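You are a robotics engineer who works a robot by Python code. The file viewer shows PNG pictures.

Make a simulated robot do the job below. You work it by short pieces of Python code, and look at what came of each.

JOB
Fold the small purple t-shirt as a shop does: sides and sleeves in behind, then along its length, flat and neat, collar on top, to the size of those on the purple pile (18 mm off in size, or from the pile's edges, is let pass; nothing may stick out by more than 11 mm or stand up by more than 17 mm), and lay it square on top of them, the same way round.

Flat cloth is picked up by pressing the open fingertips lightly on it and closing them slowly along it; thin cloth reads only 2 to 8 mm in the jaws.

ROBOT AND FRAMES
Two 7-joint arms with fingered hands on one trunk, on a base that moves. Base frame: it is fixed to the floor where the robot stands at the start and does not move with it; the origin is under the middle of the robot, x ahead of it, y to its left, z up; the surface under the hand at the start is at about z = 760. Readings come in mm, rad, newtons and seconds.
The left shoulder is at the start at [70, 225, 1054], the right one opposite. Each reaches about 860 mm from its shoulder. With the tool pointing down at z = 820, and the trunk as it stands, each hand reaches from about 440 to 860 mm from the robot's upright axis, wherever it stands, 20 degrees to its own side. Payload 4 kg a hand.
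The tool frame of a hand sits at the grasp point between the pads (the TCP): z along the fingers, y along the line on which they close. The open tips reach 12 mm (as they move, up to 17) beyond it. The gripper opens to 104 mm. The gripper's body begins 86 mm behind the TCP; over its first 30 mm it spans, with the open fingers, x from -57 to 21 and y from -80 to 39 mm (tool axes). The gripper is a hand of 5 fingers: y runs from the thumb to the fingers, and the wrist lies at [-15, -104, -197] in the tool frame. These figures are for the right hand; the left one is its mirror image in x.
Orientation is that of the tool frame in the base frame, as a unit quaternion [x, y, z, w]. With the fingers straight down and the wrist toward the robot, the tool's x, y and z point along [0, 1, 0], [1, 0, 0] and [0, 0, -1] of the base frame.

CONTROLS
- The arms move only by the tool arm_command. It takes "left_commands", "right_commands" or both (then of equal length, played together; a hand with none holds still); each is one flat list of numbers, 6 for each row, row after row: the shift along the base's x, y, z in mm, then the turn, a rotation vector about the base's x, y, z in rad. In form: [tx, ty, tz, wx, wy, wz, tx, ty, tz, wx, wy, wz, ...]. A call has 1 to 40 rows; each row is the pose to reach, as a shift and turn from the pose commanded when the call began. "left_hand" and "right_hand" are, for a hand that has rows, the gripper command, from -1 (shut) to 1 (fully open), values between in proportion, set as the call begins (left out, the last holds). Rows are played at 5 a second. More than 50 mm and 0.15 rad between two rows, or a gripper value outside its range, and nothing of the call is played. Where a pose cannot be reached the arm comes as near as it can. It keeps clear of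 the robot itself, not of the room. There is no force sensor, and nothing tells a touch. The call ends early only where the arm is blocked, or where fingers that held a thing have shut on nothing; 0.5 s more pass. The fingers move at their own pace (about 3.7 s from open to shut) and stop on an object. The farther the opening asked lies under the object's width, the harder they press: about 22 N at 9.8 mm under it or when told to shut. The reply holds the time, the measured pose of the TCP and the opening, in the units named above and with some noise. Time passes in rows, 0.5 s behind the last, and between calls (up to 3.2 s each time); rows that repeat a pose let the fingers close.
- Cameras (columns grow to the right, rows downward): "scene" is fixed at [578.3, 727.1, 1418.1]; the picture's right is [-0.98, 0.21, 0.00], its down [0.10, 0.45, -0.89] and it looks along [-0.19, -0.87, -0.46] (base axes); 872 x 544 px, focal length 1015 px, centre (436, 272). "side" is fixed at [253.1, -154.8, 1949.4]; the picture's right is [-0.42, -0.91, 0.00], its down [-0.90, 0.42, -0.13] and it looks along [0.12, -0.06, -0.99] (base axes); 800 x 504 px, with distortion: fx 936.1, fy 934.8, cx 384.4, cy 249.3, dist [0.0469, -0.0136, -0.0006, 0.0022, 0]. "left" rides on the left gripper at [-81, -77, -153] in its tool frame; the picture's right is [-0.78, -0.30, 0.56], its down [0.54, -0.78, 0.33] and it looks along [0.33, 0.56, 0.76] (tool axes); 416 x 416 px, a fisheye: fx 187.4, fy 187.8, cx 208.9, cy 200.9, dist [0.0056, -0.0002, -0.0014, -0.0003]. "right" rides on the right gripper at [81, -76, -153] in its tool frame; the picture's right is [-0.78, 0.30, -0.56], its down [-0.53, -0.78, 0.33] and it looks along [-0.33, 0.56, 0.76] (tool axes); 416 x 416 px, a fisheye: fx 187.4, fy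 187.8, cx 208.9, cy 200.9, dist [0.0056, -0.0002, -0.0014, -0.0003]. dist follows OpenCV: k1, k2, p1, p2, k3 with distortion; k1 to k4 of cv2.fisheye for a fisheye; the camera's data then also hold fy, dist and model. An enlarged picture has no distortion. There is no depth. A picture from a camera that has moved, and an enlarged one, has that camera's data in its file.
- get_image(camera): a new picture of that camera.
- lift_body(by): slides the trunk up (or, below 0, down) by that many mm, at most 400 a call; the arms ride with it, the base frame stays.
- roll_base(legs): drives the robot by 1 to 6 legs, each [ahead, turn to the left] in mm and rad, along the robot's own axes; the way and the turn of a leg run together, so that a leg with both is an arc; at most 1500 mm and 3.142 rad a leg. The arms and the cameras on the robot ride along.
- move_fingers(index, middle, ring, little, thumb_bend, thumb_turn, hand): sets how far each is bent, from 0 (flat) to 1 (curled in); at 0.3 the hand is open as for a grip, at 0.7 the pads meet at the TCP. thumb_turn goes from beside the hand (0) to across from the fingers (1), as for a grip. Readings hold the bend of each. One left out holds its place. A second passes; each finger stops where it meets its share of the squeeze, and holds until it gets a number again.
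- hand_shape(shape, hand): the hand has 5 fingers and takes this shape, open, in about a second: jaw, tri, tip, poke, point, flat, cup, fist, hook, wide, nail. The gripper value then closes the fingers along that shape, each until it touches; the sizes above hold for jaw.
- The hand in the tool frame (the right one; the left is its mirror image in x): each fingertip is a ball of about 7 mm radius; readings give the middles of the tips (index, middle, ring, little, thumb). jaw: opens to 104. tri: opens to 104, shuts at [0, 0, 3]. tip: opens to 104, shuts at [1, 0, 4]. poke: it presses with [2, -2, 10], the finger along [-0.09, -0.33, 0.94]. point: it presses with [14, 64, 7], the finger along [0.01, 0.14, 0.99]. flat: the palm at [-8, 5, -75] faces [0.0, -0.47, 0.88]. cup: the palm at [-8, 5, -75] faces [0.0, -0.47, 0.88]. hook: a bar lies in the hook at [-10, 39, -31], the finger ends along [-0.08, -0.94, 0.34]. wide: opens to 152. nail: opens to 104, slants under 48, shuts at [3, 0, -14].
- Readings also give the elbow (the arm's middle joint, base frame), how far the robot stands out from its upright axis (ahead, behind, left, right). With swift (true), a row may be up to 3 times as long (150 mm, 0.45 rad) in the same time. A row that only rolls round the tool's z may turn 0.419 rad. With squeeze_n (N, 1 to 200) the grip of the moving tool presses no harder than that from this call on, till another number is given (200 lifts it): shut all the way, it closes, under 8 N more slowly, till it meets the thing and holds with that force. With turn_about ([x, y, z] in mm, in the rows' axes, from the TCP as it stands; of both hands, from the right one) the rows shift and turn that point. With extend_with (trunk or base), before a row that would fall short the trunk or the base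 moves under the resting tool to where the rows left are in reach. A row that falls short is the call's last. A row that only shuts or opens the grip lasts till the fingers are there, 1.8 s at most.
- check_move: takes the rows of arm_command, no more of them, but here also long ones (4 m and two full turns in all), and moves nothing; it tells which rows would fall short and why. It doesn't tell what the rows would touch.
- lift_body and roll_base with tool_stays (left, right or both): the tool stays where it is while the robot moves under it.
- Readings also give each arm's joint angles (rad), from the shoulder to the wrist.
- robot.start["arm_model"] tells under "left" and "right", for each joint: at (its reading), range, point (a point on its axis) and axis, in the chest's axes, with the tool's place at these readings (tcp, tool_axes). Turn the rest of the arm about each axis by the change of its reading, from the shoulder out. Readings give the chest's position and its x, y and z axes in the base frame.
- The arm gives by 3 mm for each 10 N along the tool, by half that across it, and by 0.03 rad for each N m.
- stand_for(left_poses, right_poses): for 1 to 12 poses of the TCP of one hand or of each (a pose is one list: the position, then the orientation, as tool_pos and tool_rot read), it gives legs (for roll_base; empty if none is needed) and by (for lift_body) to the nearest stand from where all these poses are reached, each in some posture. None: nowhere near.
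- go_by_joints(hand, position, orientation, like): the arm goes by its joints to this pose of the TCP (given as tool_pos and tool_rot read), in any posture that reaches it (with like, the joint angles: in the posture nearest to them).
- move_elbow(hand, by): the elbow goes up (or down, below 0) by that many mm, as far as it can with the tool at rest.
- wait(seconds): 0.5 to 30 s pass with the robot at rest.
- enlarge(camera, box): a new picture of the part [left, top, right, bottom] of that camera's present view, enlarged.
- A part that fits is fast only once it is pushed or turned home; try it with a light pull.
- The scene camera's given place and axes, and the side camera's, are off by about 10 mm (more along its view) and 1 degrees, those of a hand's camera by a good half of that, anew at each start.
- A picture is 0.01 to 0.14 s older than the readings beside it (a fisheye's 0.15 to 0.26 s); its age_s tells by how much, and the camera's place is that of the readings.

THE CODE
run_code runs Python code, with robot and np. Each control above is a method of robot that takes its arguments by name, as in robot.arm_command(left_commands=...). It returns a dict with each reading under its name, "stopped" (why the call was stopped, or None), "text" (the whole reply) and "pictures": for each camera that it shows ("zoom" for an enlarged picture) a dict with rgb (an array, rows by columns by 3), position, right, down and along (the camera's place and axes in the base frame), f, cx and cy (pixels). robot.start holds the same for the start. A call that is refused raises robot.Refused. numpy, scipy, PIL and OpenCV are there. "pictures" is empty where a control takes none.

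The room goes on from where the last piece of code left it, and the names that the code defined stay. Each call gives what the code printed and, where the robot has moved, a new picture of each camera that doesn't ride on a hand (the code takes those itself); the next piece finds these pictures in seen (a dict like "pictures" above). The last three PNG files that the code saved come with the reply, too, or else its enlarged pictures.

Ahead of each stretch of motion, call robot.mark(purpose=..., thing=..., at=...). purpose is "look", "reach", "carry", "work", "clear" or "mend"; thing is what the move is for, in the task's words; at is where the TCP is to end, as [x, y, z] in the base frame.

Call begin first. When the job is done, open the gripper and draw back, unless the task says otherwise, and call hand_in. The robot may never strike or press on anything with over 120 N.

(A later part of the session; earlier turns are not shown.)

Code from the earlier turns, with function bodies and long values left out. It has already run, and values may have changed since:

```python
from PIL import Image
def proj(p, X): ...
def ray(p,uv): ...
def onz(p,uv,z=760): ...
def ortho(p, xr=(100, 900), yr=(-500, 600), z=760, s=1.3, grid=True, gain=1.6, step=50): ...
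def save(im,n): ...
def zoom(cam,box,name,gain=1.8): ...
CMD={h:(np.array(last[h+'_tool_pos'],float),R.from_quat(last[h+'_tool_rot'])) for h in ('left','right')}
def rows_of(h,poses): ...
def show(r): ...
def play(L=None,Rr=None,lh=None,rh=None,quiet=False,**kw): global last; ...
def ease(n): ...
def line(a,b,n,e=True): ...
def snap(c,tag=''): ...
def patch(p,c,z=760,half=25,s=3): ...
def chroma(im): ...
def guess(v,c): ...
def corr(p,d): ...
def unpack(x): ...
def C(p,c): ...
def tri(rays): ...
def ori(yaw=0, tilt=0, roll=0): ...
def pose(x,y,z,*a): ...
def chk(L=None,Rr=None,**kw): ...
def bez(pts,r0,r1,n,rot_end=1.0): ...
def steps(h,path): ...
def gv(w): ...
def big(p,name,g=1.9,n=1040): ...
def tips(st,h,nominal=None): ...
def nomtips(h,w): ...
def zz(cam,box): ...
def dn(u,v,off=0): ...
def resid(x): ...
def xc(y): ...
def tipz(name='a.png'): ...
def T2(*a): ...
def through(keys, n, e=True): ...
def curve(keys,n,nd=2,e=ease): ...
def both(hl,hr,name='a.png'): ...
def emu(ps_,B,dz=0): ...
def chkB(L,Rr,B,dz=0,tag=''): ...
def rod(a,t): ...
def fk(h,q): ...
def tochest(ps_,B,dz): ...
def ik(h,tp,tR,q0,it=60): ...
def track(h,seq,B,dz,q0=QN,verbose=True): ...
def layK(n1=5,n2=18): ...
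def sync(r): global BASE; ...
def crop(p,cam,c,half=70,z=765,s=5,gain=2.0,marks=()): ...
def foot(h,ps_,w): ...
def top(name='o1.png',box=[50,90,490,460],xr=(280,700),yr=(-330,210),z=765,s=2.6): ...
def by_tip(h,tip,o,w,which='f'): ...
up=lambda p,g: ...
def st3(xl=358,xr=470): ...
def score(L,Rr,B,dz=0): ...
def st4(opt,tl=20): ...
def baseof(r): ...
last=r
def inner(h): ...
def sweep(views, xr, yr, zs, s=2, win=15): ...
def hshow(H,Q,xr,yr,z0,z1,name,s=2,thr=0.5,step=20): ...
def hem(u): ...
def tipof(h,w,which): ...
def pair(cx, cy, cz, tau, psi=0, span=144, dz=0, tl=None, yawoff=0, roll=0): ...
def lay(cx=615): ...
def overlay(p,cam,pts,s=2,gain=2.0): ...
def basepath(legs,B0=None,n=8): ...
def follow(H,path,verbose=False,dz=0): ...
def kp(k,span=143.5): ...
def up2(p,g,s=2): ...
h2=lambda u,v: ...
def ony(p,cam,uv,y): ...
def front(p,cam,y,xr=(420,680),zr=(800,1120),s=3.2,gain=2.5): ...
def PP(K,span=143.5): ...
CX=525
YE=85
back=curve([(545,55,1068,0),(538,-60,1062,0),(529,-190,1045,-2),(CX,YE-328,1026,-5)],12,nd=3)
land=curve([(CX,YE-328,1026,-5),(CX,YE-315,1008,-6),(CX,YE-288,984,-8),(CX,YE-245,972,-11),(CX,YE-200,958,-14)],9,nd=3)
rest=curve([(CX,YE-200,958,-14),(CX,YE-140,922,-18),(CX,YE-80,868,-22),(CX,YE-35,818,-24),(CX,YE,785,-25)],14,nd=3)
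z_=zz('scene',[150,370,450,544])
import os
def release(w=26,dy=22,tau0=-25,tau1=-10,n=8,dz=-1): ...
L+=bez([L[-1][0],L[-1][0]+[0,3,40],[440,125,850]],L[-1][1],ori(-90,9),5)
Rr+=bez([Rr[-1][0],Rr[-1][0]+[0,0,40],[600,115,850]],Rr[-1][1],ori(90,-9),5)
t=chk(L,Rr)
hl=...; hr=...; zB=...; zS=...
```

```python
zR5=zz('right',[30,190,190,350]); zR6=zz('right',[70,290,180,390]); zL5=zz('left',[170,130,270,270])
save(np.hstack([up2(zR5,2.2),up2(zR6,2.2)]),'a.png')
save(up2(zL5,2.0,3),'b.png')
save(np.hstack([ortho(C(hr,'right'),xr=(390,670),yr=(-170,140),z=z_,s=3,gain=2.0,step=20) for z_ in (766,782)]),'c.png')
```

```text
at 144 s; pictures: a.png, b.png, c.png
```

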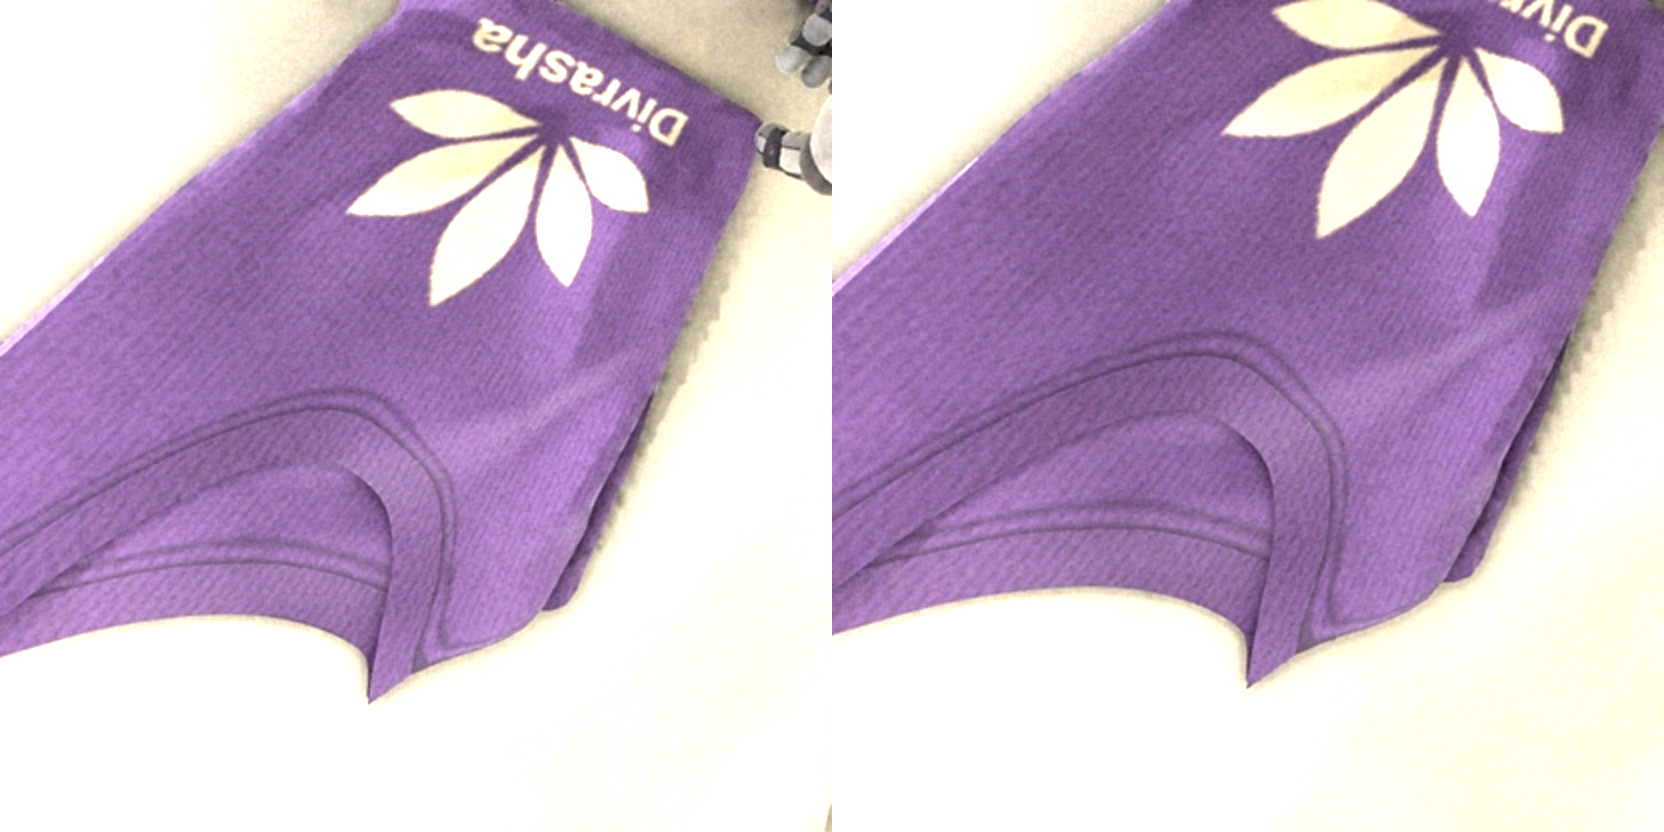

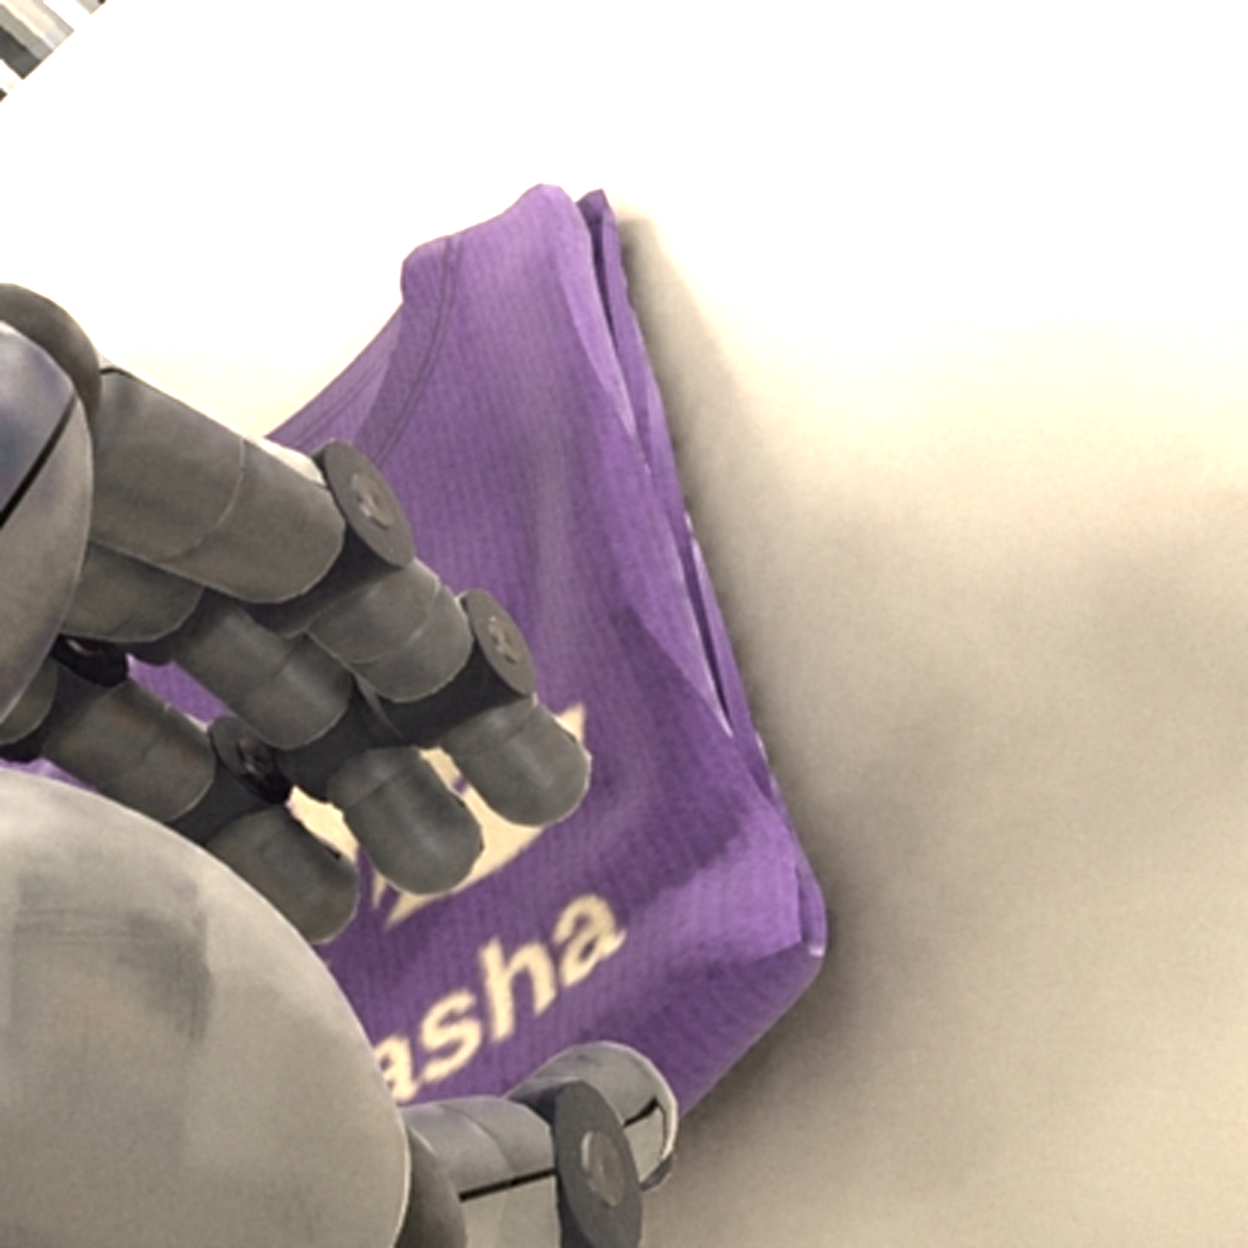

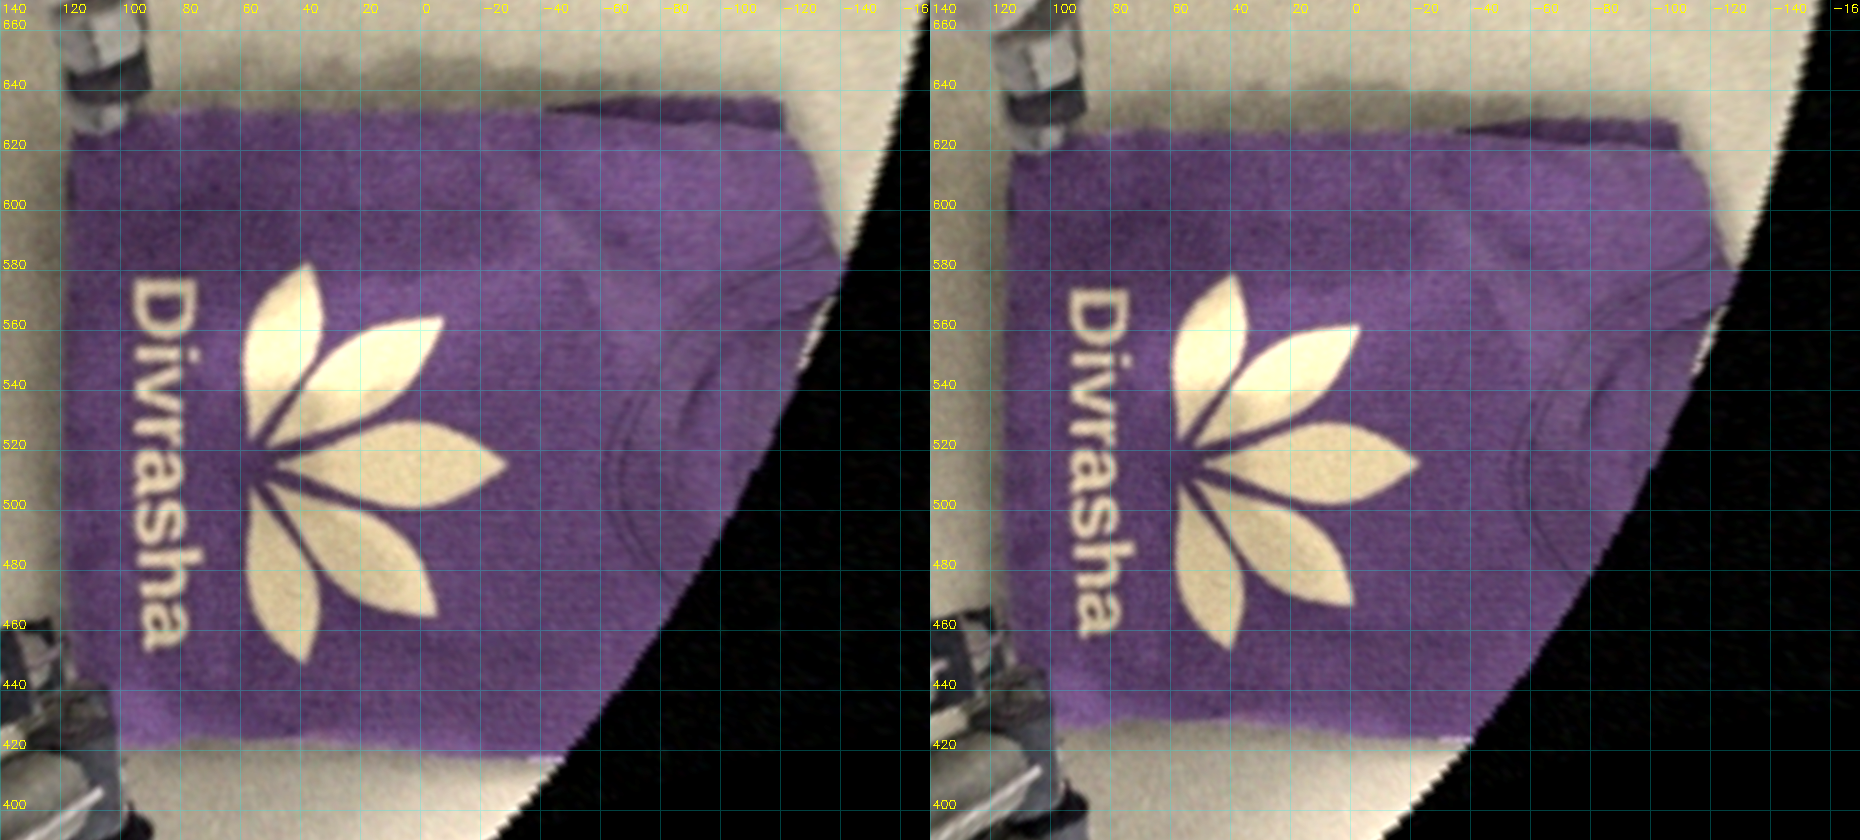

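```python
def o2p(p,cam,x,y,z): return tuple(proj(C(p,cam),np.array([x,y,z],float)))
h3=lambda u,v:(u/3-1/3,v/3-1/3)
sd_=lambda x,y: (zB,'side',o2p(zB,'side',x,y,778))
print('far hem',T2(sd_(635,-110),(zR6,'right',h2(1474-832,577))))
print('far shoulder',T2(sd_(621,-109),(zR6,'right',h2(1444-832,582))))
print('near hem',T2(sd_(416.5,-107),(zL5,'left',h3(603,190))))
print('near shoulder',T2(sd_(425,-112),(zL5,'left',h3(545,185))))
print('near fold corner',T2(sd_(433,110),(zL5,'left',h3(820,952))))
print('leaf',T2(sd_(517.5,-21.5),(zR5,'right',h2(432,306)),(zS,'scene',h2(1038,797))))
print('leaf2',T2(sd_(564.5,1.5),(zR5,'right',h2(571,288)),(zS,'scene',h2(768,893))))
print('leaf1',T2(sd_(581.5,44.5),(zR5,'right',h2(647,212)),(zS,'scene',h2(690,1055))))
print('leaf5',T2(sd_(457.5,43),(zR5,'right',h2(390,104)),(zS,'scene',h2(1480,982))))
xr=(410,640); yr=(-150,130); zs=np.arange(762,812,1.0)
H1,Q1=sweep([(zB,'side'),(zR5,'right')],xr,yr,zs); hshow(H1,Q1,xr,yr,765,805,'a.png',thr=0.4)
H2,Q2=sweep([(zS,'scene'),(zR6,'right')],xr,yr,zs); hshow(H2,Q2,xr,yr,765,805,'b.png',thr=0.4)
save(np.hstack([np.array(Image.open('a.png')),np.array(Image.open('b.png'))]),'a.png'); os.remove('b.png')
```

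```text
far hem (array([ 633.12302003, -110.27353893,  780.44828057]), [1.0, 1.0])
far shoulder (array([ 619.654835  , -109.15737397,  783.64109949]), [0.4, 0.4])
near hem (array([ 416.88721415, -106.72868898,  769.70621045]), [0.8, 0.8])
near shoulder (array([ 425.91580788, -111.89914122,  777.59075546]), [0.8, 0.8])
near fold corner (array([431.00446864, 108.41351998, 783.7692584 ]), [1.1, 1.1])
leaf (array([517.01121707, -22.6474281 , 778.15633253]), [1.2, 2.1, 1.2])
leaf2 (array([562.77037583,  -0.76416147, 785.15671211]), [1.3, 2.1, 1.0])
leaf1 (array([577.42170755,  40.8542225 , 791.55188122]), [1.4, 1.7, 0.5])
leaf5 (array([455.94452995,  41.39373523, 782.96046708]), [1.0, 2.0, 1.2])
at 144 s; pictures: none, as the robot has not moved
```

View /a.png

```text
The path /a.png does not exist. Please provide a valid path.
```

```python
hshow(H1,Q1,xr,yr,765,805,'h1.png',thr=0.4); hshow(H2,Q2,xr,yr,765,805,'h2.png',thr=0.4)
```

```text
at 144 s; pictures: h1.png, h2.png
```

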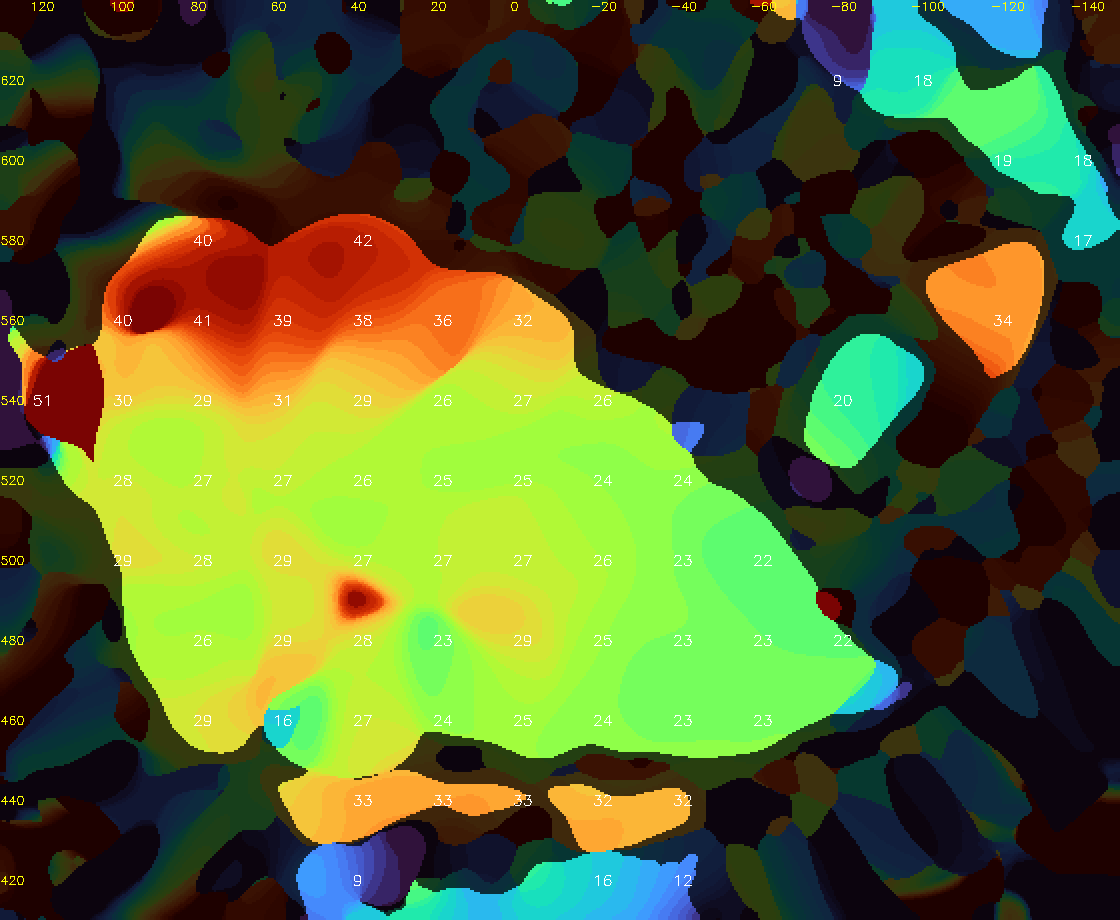

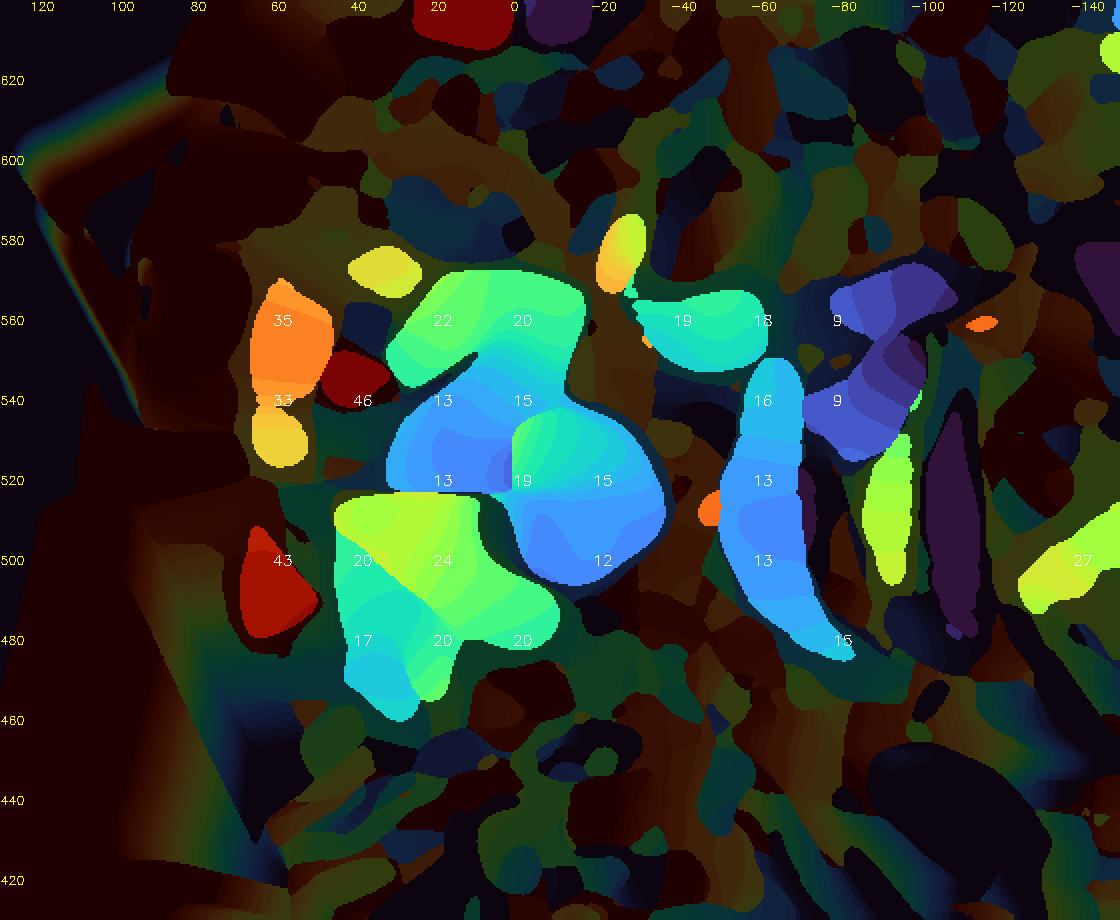

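```python
TH=np.array([527.,-76,778])
hov=by_tip('right',TH+[0,0,28],ori(0,-4),104,'t')
Rr=bez([CMD['right'][0],[640,10,865],[590,-76,850],hov[0]],CMD['right'][1],hov[1],15)
print(hov[0],steps('right',Rr)); t=chk(None,Rr)
if t.startswith('every'):
    robot.mark(purpose='reach',thing='purple t-shirt, far hem corner that sticks out',at=[587,-76,778])
    r=play(None,Rr,rh=1)
    print(np.round(tips(r,'right'),1), r['right_fingertips'])
    hr=snap('right','tk0'); hl=snap('left','tk0'); both(hl,hr,'a.png')
    zB2=top('c.png',box=[40,110,380,380],xr=(380,680),yr=(-200,160),z=778,s=3.5)
    zS2=zz('scene',[150,370,450,544]); save(up2(zS2,2.2),'b.png')
```

```text
[586.35086631 -76.         804.65662045] (np.float64(18.8), 0.135)
every row is in reach
right fingertips at the last pose, as now bent (base frame): [[606.0, -70.0, 799.0], [607.0, -87.0, 799.0], [607.0, -104.0, 803.0], [610.0, -119.0, 815.0], [565.0, -76.0, 803.0]]
left pos [438.6 125.5 850.5] err [-1.4  0.5  0.5] [-0.003  0.002  0.004] w 28.1 q [1.15, 1.11, -1.166, 2.049, 1.932, -1.037, -0.74] elb [256.0, 498.0, 994.0]
right pos [585.9 -76.2 804.5] err [-0.5 -0.2 -0.2] [-0.004 -0.001  0.   ] w 95.9 q [1.709, 0.414, -1.904, 1.7, 1.068, -1.131, 1.421] elb [369.0, -361.0, 1090.0]
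stopped None clock 147.5 chest [8.9, -2.5, 1058.8]
[[ 644.   -70.   797.2]
 [ 644.8  -87.4  796.7]
 [ 644.7 -103.7  800.1]
 [ 643.9 -119.5  820. ]
 [ 526.9  -76.7  806.9]] [[6.2, 58.5, 3.2], [-11.2, 59.3, 3.8], [-27.5, 59.0, 0.4], [-43.4, 56.8, -19.3], [-0.5, -59.0, 1.7]]
at 150 s; pictures: scene, side, a.png, c.png, b.png
```

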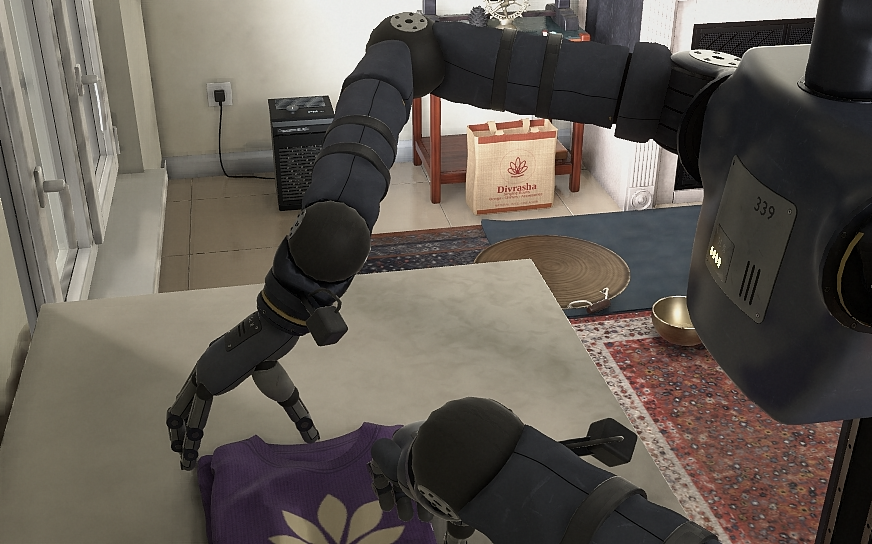

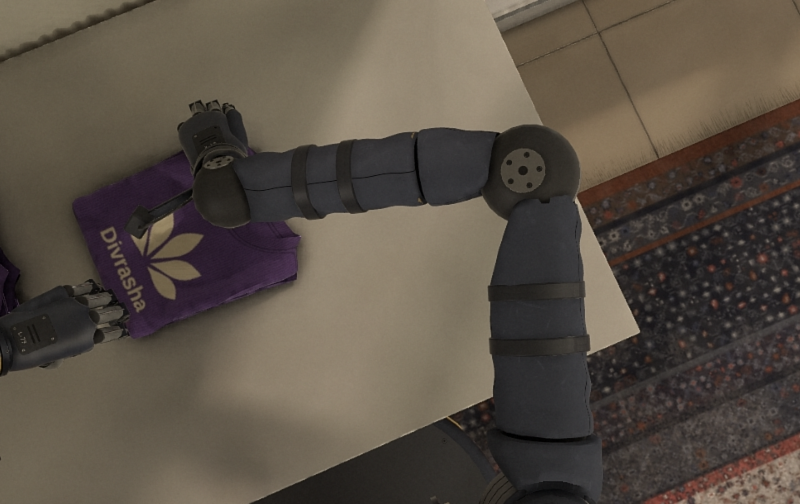

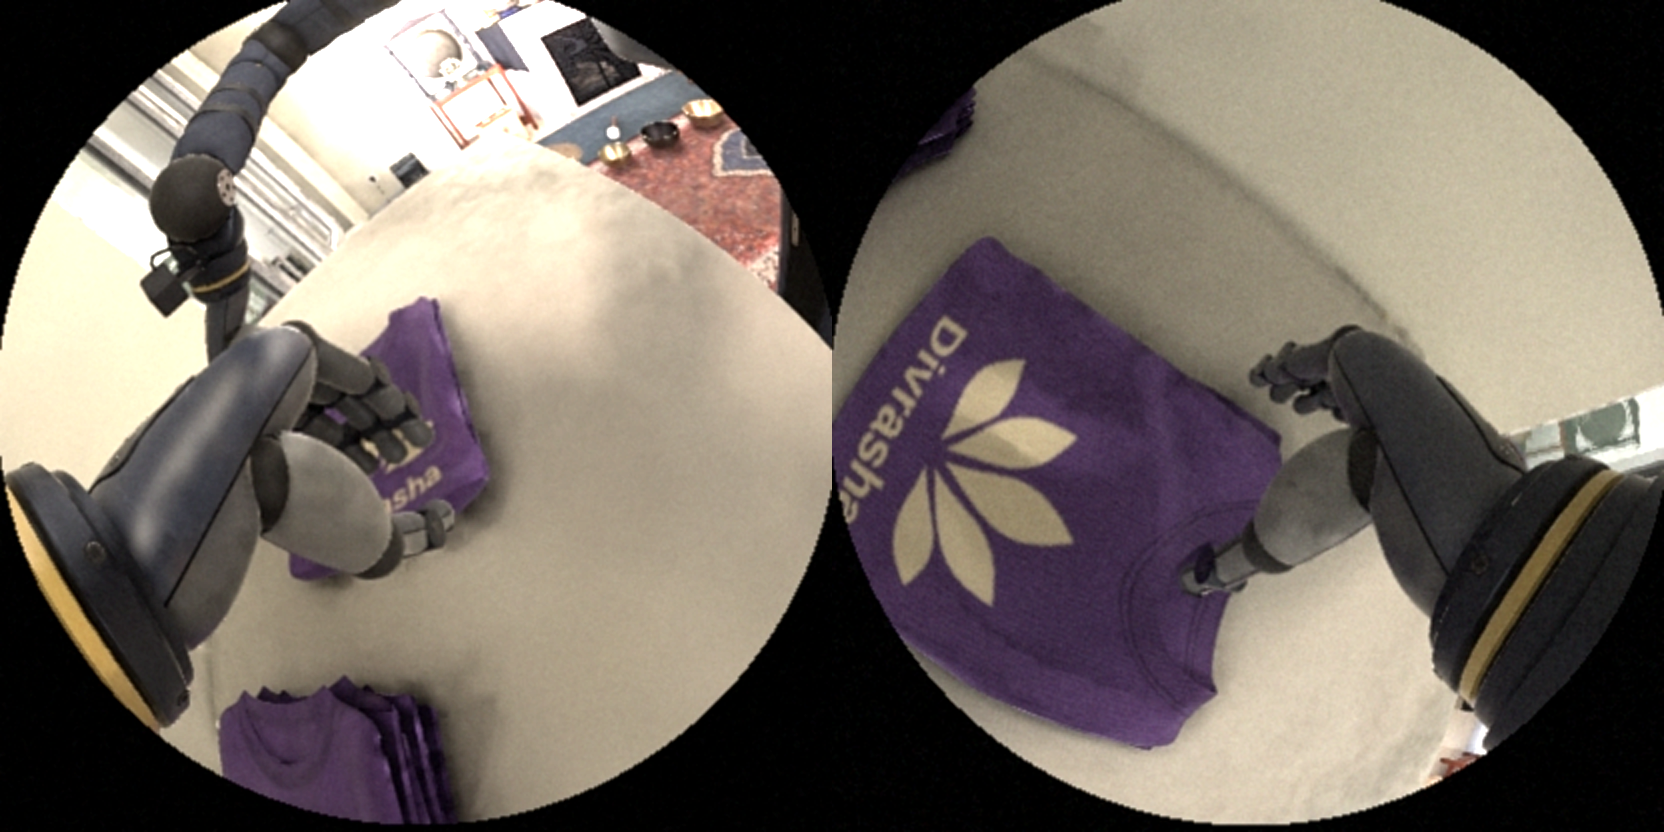

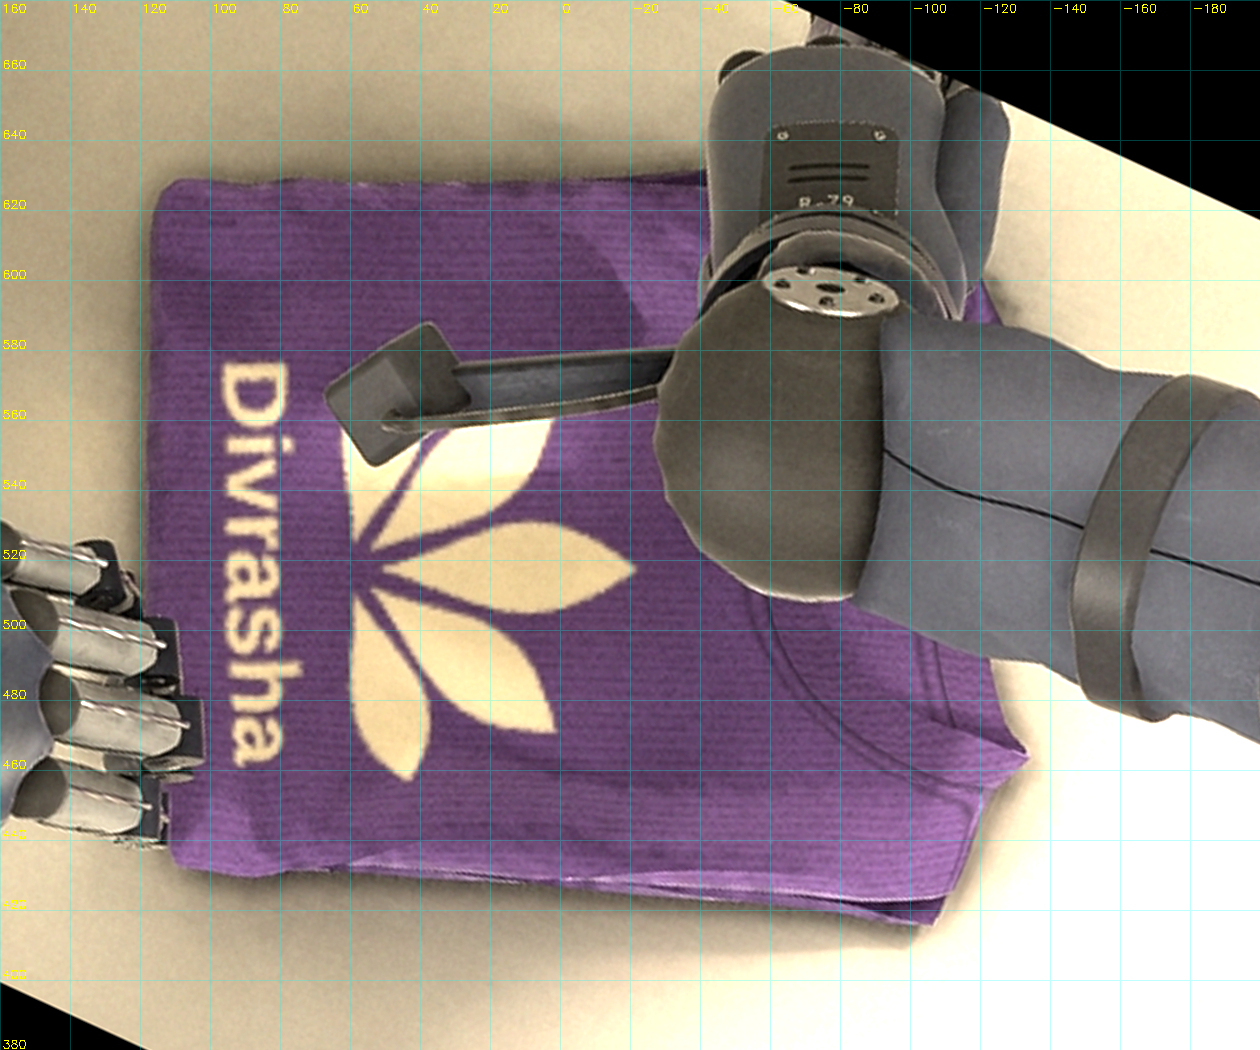

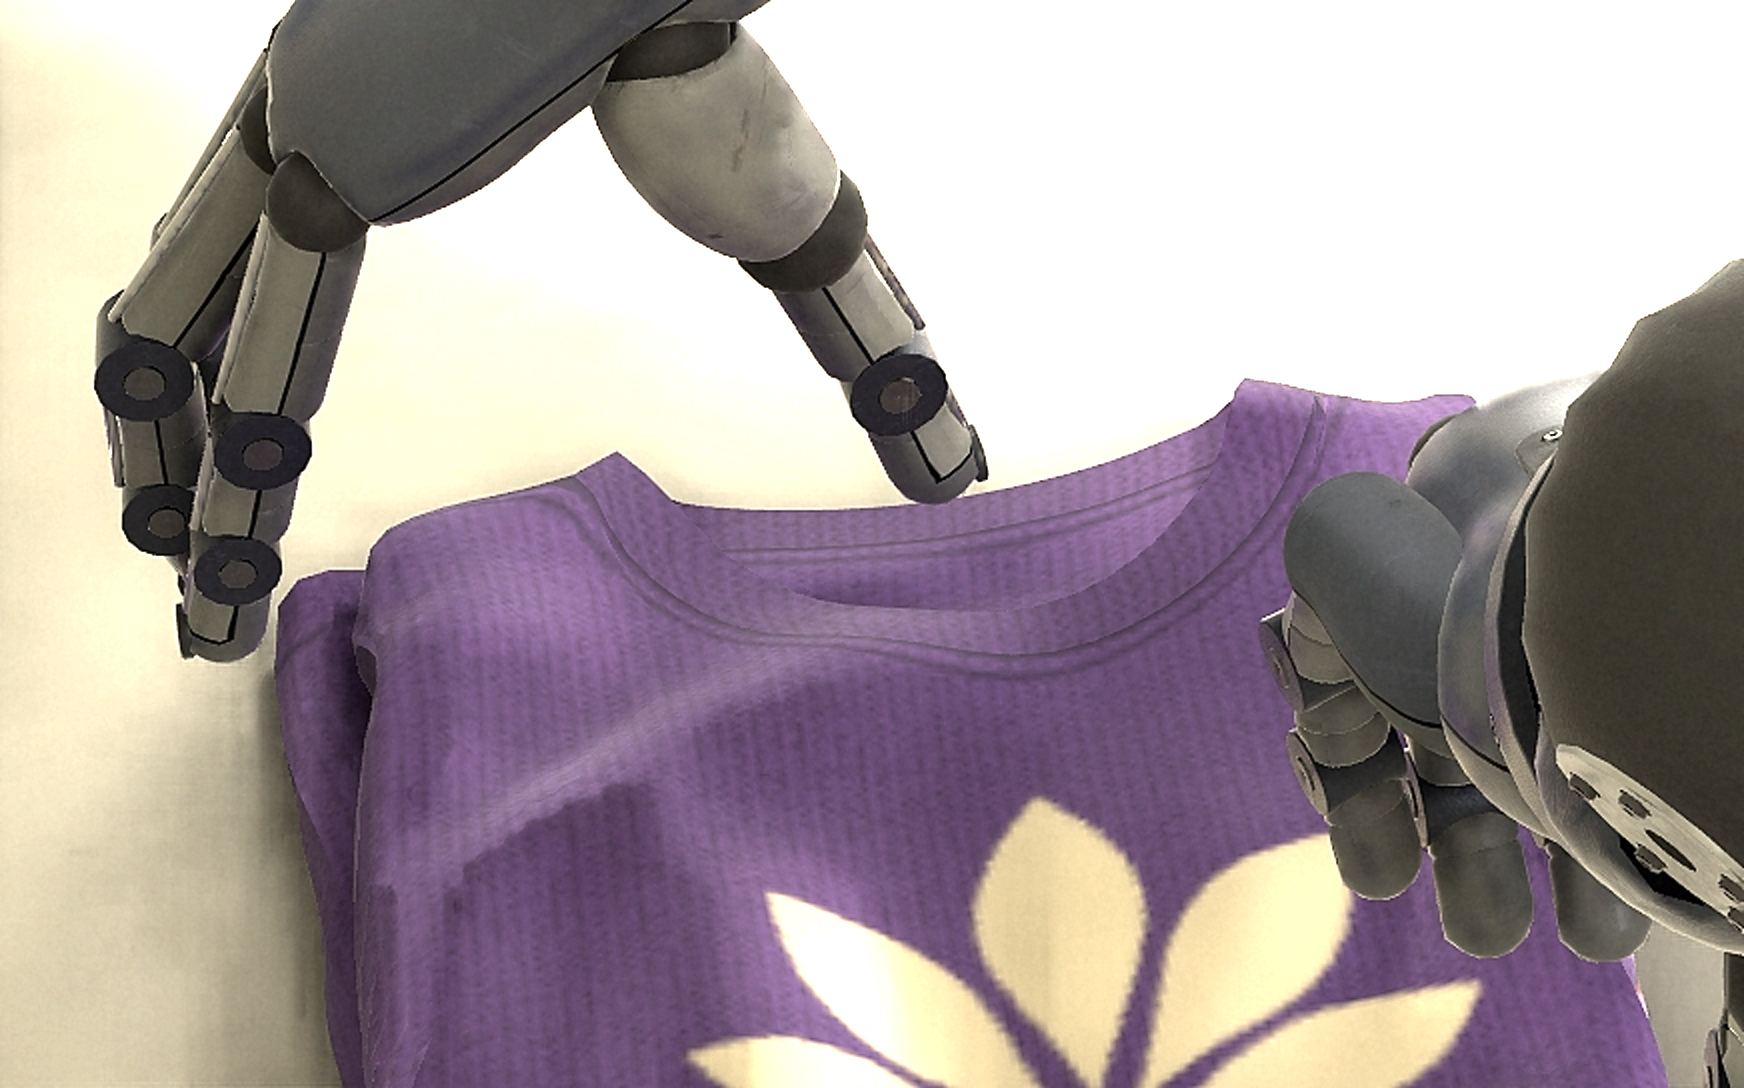

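```python
zR7=zz('right',[40,110,240,310])
TH=np.array([529.,-76,778])
p0=by_tip('right',TH,ori(0,-3.5),104,'t')
r=play(None,line(CMD['right'],p0,4)); print(np.round(tips(r,'right'),1).tolist())
za=zz('scene',[150,370,450,544])
Rr=[]
for i in range(1,7):
    w=max(80,104-5.6*max(0,i-0.3)); u=np.clip((104-w-6)/18,0,1)
    Rr.append(by_tip('right',TH,ori(0,-3.5+2.8*u),w,'t'))
robot.mark(purpose='work',thing='purple t-shirt: tuck the far hem corner in',at=[float(v) for v in Rr[-1][0]])
r=play(None,Rr,rh=gv(80)); print(np.round(tips(r,'right'),1).tolist())
zb_=zz('scene',[150,370,450,544]); save(np.vstack([up2(za,2.2)[200:900],up2(zb_,2.2)[200:900]]),'b.png')
zc=zz('right',[150,150,280,280]); save(up2(zc,2.2),'a.png')
```

```text
left pos [438.7 125.5 850.4] err [-1.3  0.5  0.4] [-0.003  0.002  0.006] w 28.1 q [1.15, 1.11, -1.166, 2.049, 1.932, -1.037, -0.74] elb [256.0, 498.0, 994.0]
right pos [588.2 -75.6 776.9] err [-0.2  0.4 -0.3] [ 0.004 -0.     0.003] w 95.9 q [1.653, 0.407, -1.92, 1.681, 1.0, -1.098, 1.447] elb [372.0, -359.0, 1072.0]
stopped None clock 153.3 chest [9.0, -2.5, 1058.8]
[[646.4, -69.2, 770.2], [647.2, -86.6, 769.5], [647.1, -102.9, 772.8], [646.2, -118.9, 792.5], [529.2, -76.3, 778.8]]
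left pos [438.7 125.6 850.4] err [-1.3  0.6  0.4] [-0.003  0.002  0.006] w 28.1 q [1.148, 1.108, -1.166, 2.049, 1.93, -1.037, -0.742] elb [256.0, 498.0, 995.0]
right pos [576.3 -75.2 780.2] err [-0.   0.8 -0. ] [-0.003  0.002  0.003] w 54.2 q [1.67, 0.422, -1.944, 1.765, 0.92, -1.119, 1.539] elb [369.0, -364.0, 1078.0]
stopped None clock 155.3 chest [9.0, -2.4, 1059.2]
[[611.4, -69.4, 775.7], [613.8, -85.8, 775.5], [607.3, -102.2, 779.9], [609.6, -118.6, 792.2], [544.1, -74.8, 777.9]]
at 155 s; pictures: scene, side, b.png, a.png
```

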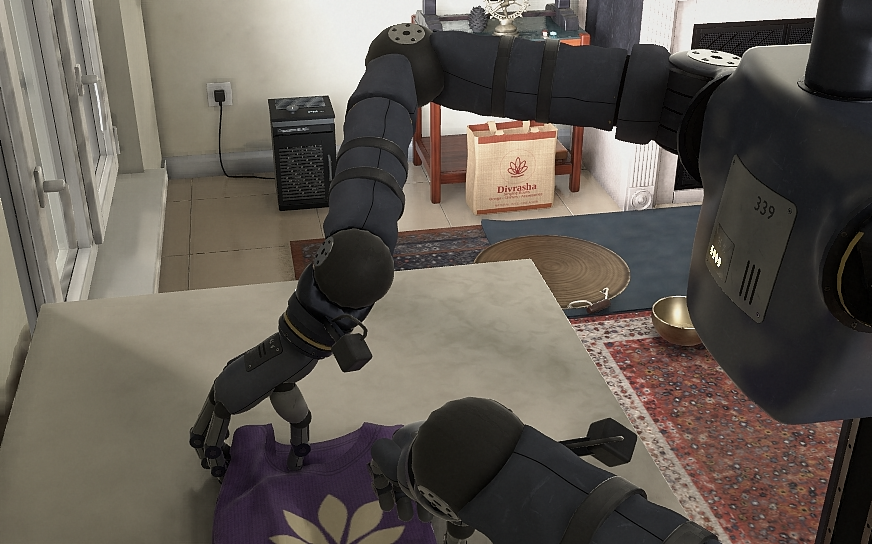

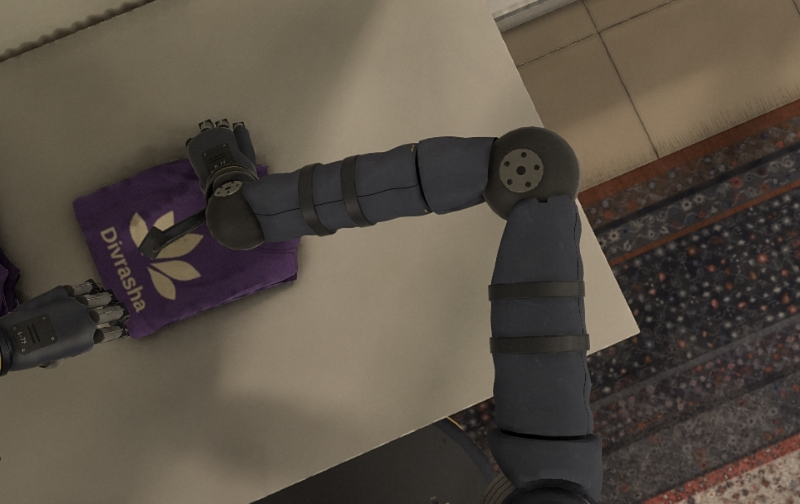

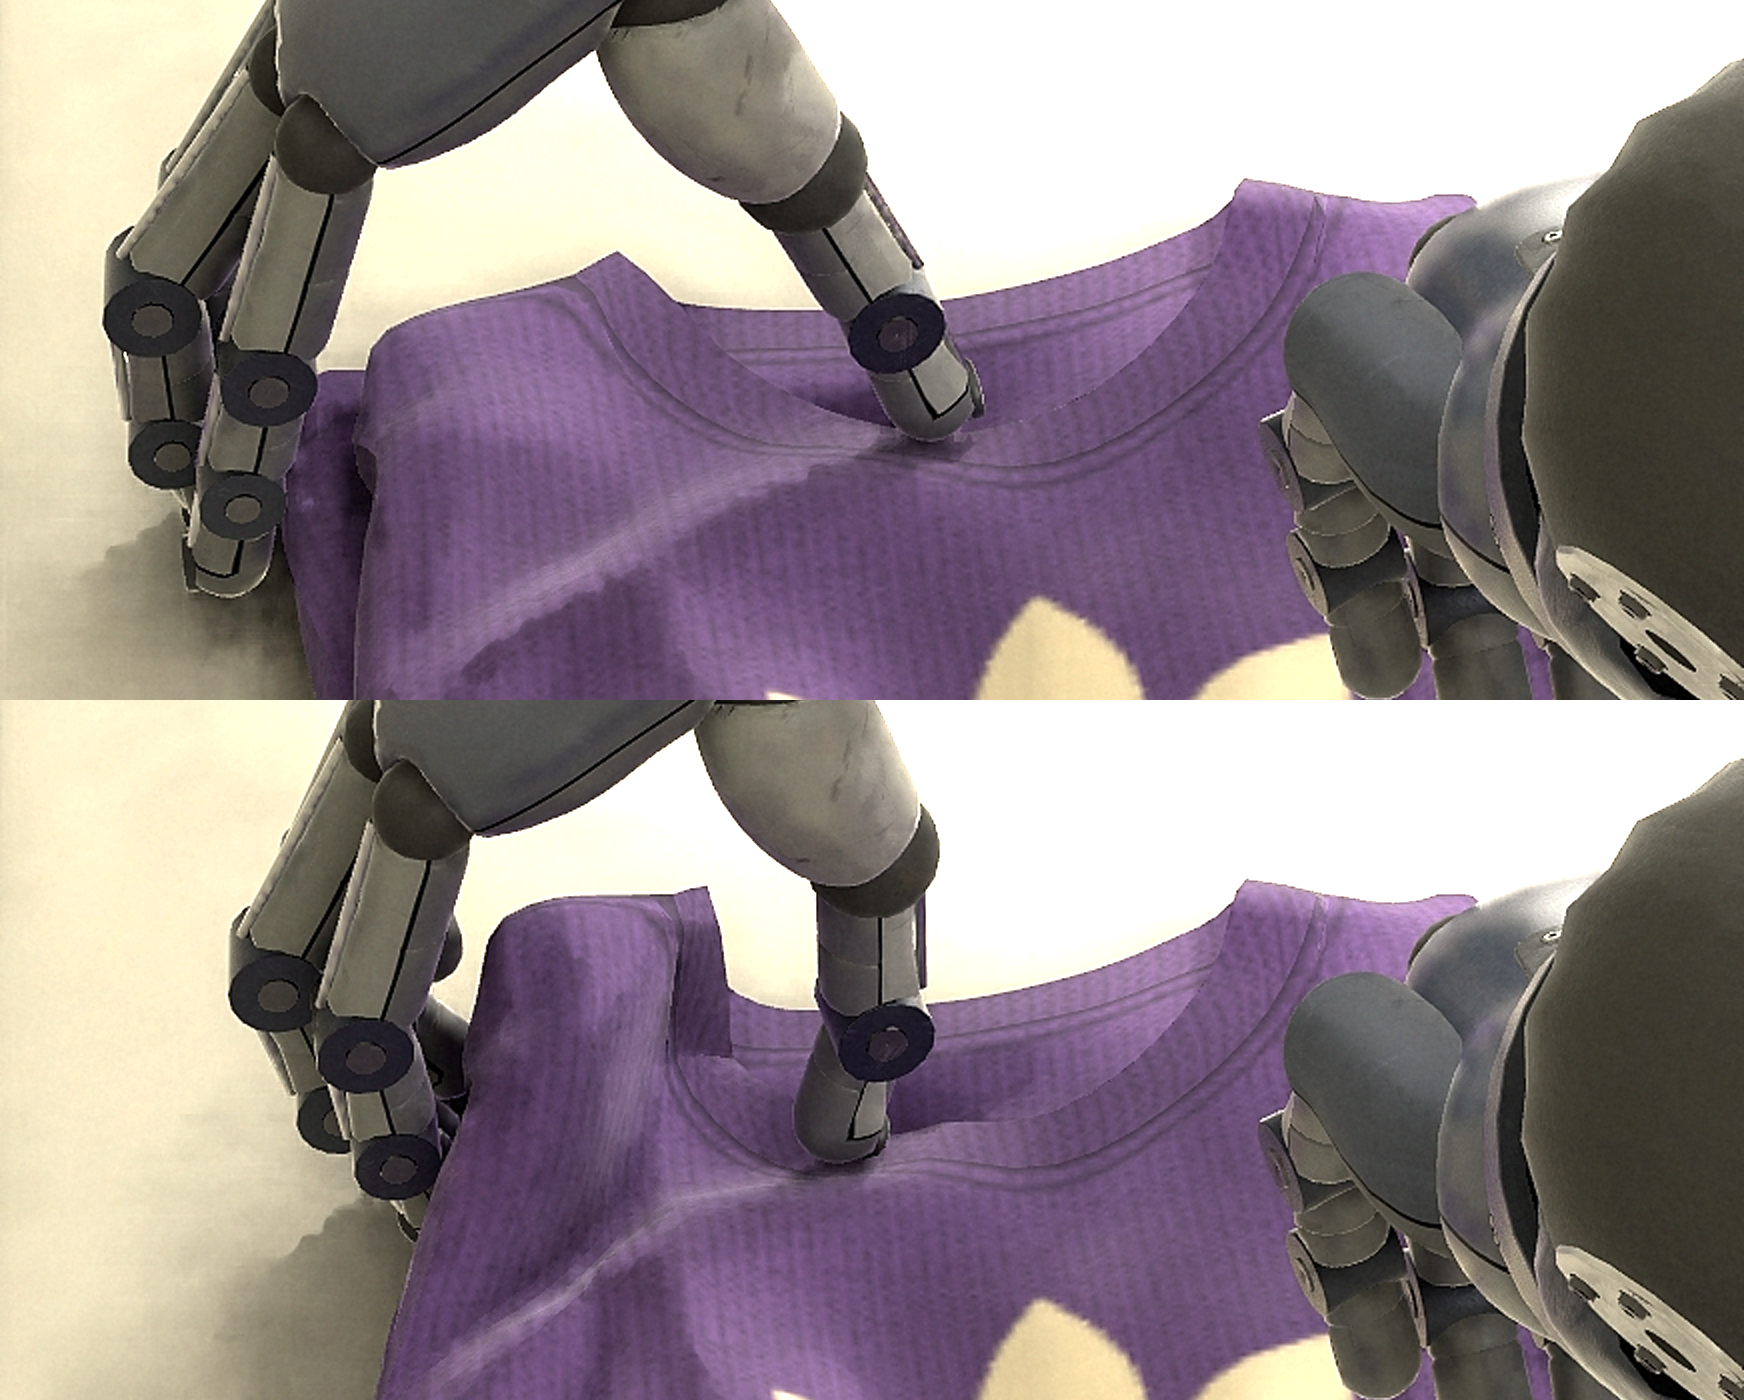

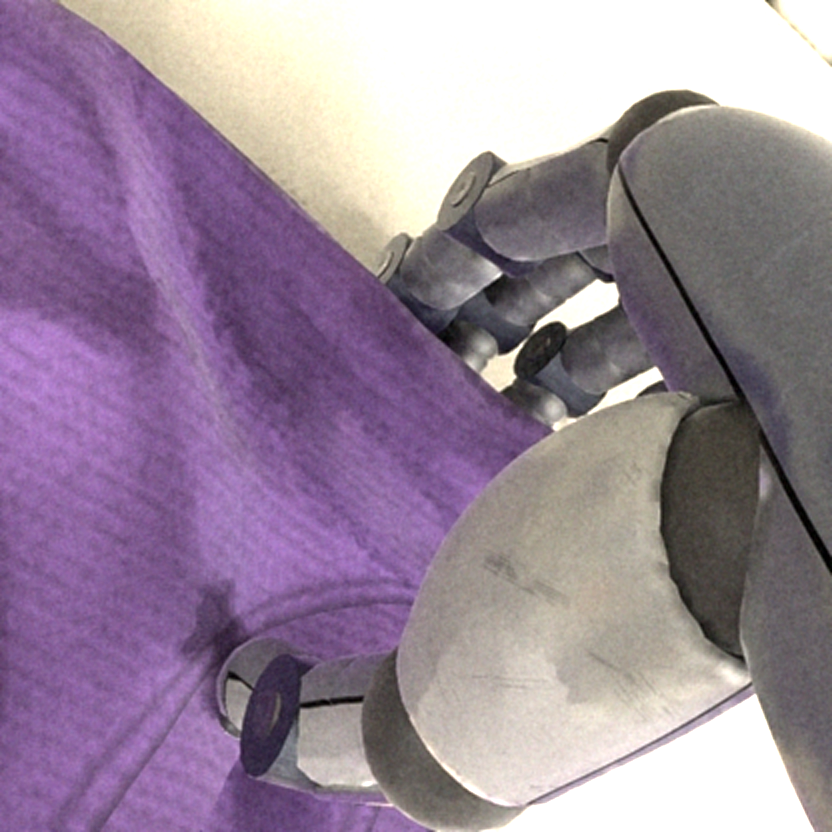

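```python
print(last['text'])
a0=CMD['right']; a1=by_tip('right',TH+[0,0,3],ori(0,-2),104,'t')
Rr=line(a0,a1,8,e=False)
Rr+=bez([a1[0],a1[0]+[3,0,25],a1[0]+[8,0,50]],a1[1],ori(0,-2),4)
robot.mark(purpose='clear',thing='purple t-shirt, far hem corner',at=[float(v) for v in Rr[-1][0]])
r=play(None,Rr,rh=1); print(np.round(tips(r,'right'),1).tolist())
zS3=zz('scene',[150,370,450,544]); save(up2(zS3,2.2),'b.png')
zR8=zz('right',[60,130,260,330]); save(up2(zR8,2.2,3),'a.png')
zB3=top('c.png',box=[40,110,380,380],xr=(380,680),yr=(-200,160),z=778,s=3.5)
```

```text
clock: 155.3
left_tool_pos: [438.7, 125.6, 850.4]
left_tool_rot: [0.997, 0.003, -0.001, 0.08]
left_gripper_width: 28.1
left_shape: jaw
left_bend: [0.6, 0.6, 0.6, 0.6, 0.58, 1.0]
left_fingertips: [[-5.9, 20.6, 3.6], [11.0, 19.9, 4.3], [28.5, 21.2, 0.2], [43.3, 22.6, -12.8], [0.5, -21.5, 3.2]]
left_joint angles: [1.148, 1.108, -1.166, 2.049, 1.93, -1.037, -0.742]
left_elbow: [256.0, 498.0, 995.0]
right_tool_pos: [576.3, -75.2, 780.2]
right_tool_rot: [0.706, 0.708, -0.006, -0.004]
right_gripper_width: 54.2
right_shape: jaw
right_bend: [0.49, 0.47, 0.52, 0.52, 0.5, 1.0]
right_fingertips: [[5.7, 35.2, 4.0], [-10.7, 37.5, 4.2], [-27.1, 30.9, -0.1], [-43.5, 33.0, -12.3], [0.5, -32.2, 2.8]]
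right_joint angles: [1.67, 0.422, -1.944, 1.765, 0.92, -1.119, 1.539]
right_elbow: [369.0, -364.0, 1078.0]
right joints allow a turn about the tool's z of: [2.269, -2.967]
trunk travel left (down, up): [-549.0, 391.0]
robot x, y, heading: [11.6, -0.5, -0.049]
stands out: [640.0, 270.0, 590.0, 410.0]
chest position: [9.0, -2.4, 1059.2]
chest axes: [[0.9988, -0.0491, -0.0002], [0.0491, 0.9988, -0.0002], [0.0002, 0.0002, 1.0]]
left pos [438.6 125.4 850.5] err [-1.4  0.4  0.5] [-0.003  0.002  0.004] w 28.1 q [1.15, 1.11, -1.166, 2.049, 1.932, -1.037, -0.74] elb [256.0, 498.0, 994.0]
right pos [596.2 -75.6 832.5] err [-0.2  0.4  0.8] [ 0.    -0.004  0.003] w 101.8 q [1.759, 0.417, -1.892, 1.698, 1.087, -1.134, 1.403] elb [367.0, -362.0, 1105.0]
stopped None clock 158.1 chest [8.9, -2.6, 1058.6]
[[653.9, -69.0, 827.5], [655.4, -86.4, 826.8], [656.5, -102.7, 830.0], [653.9, -118.5, 849.4], [536.1, -74.9, 833.1]]
at 158 s; pictures: scene, side, b.png, a.png, c.png
```

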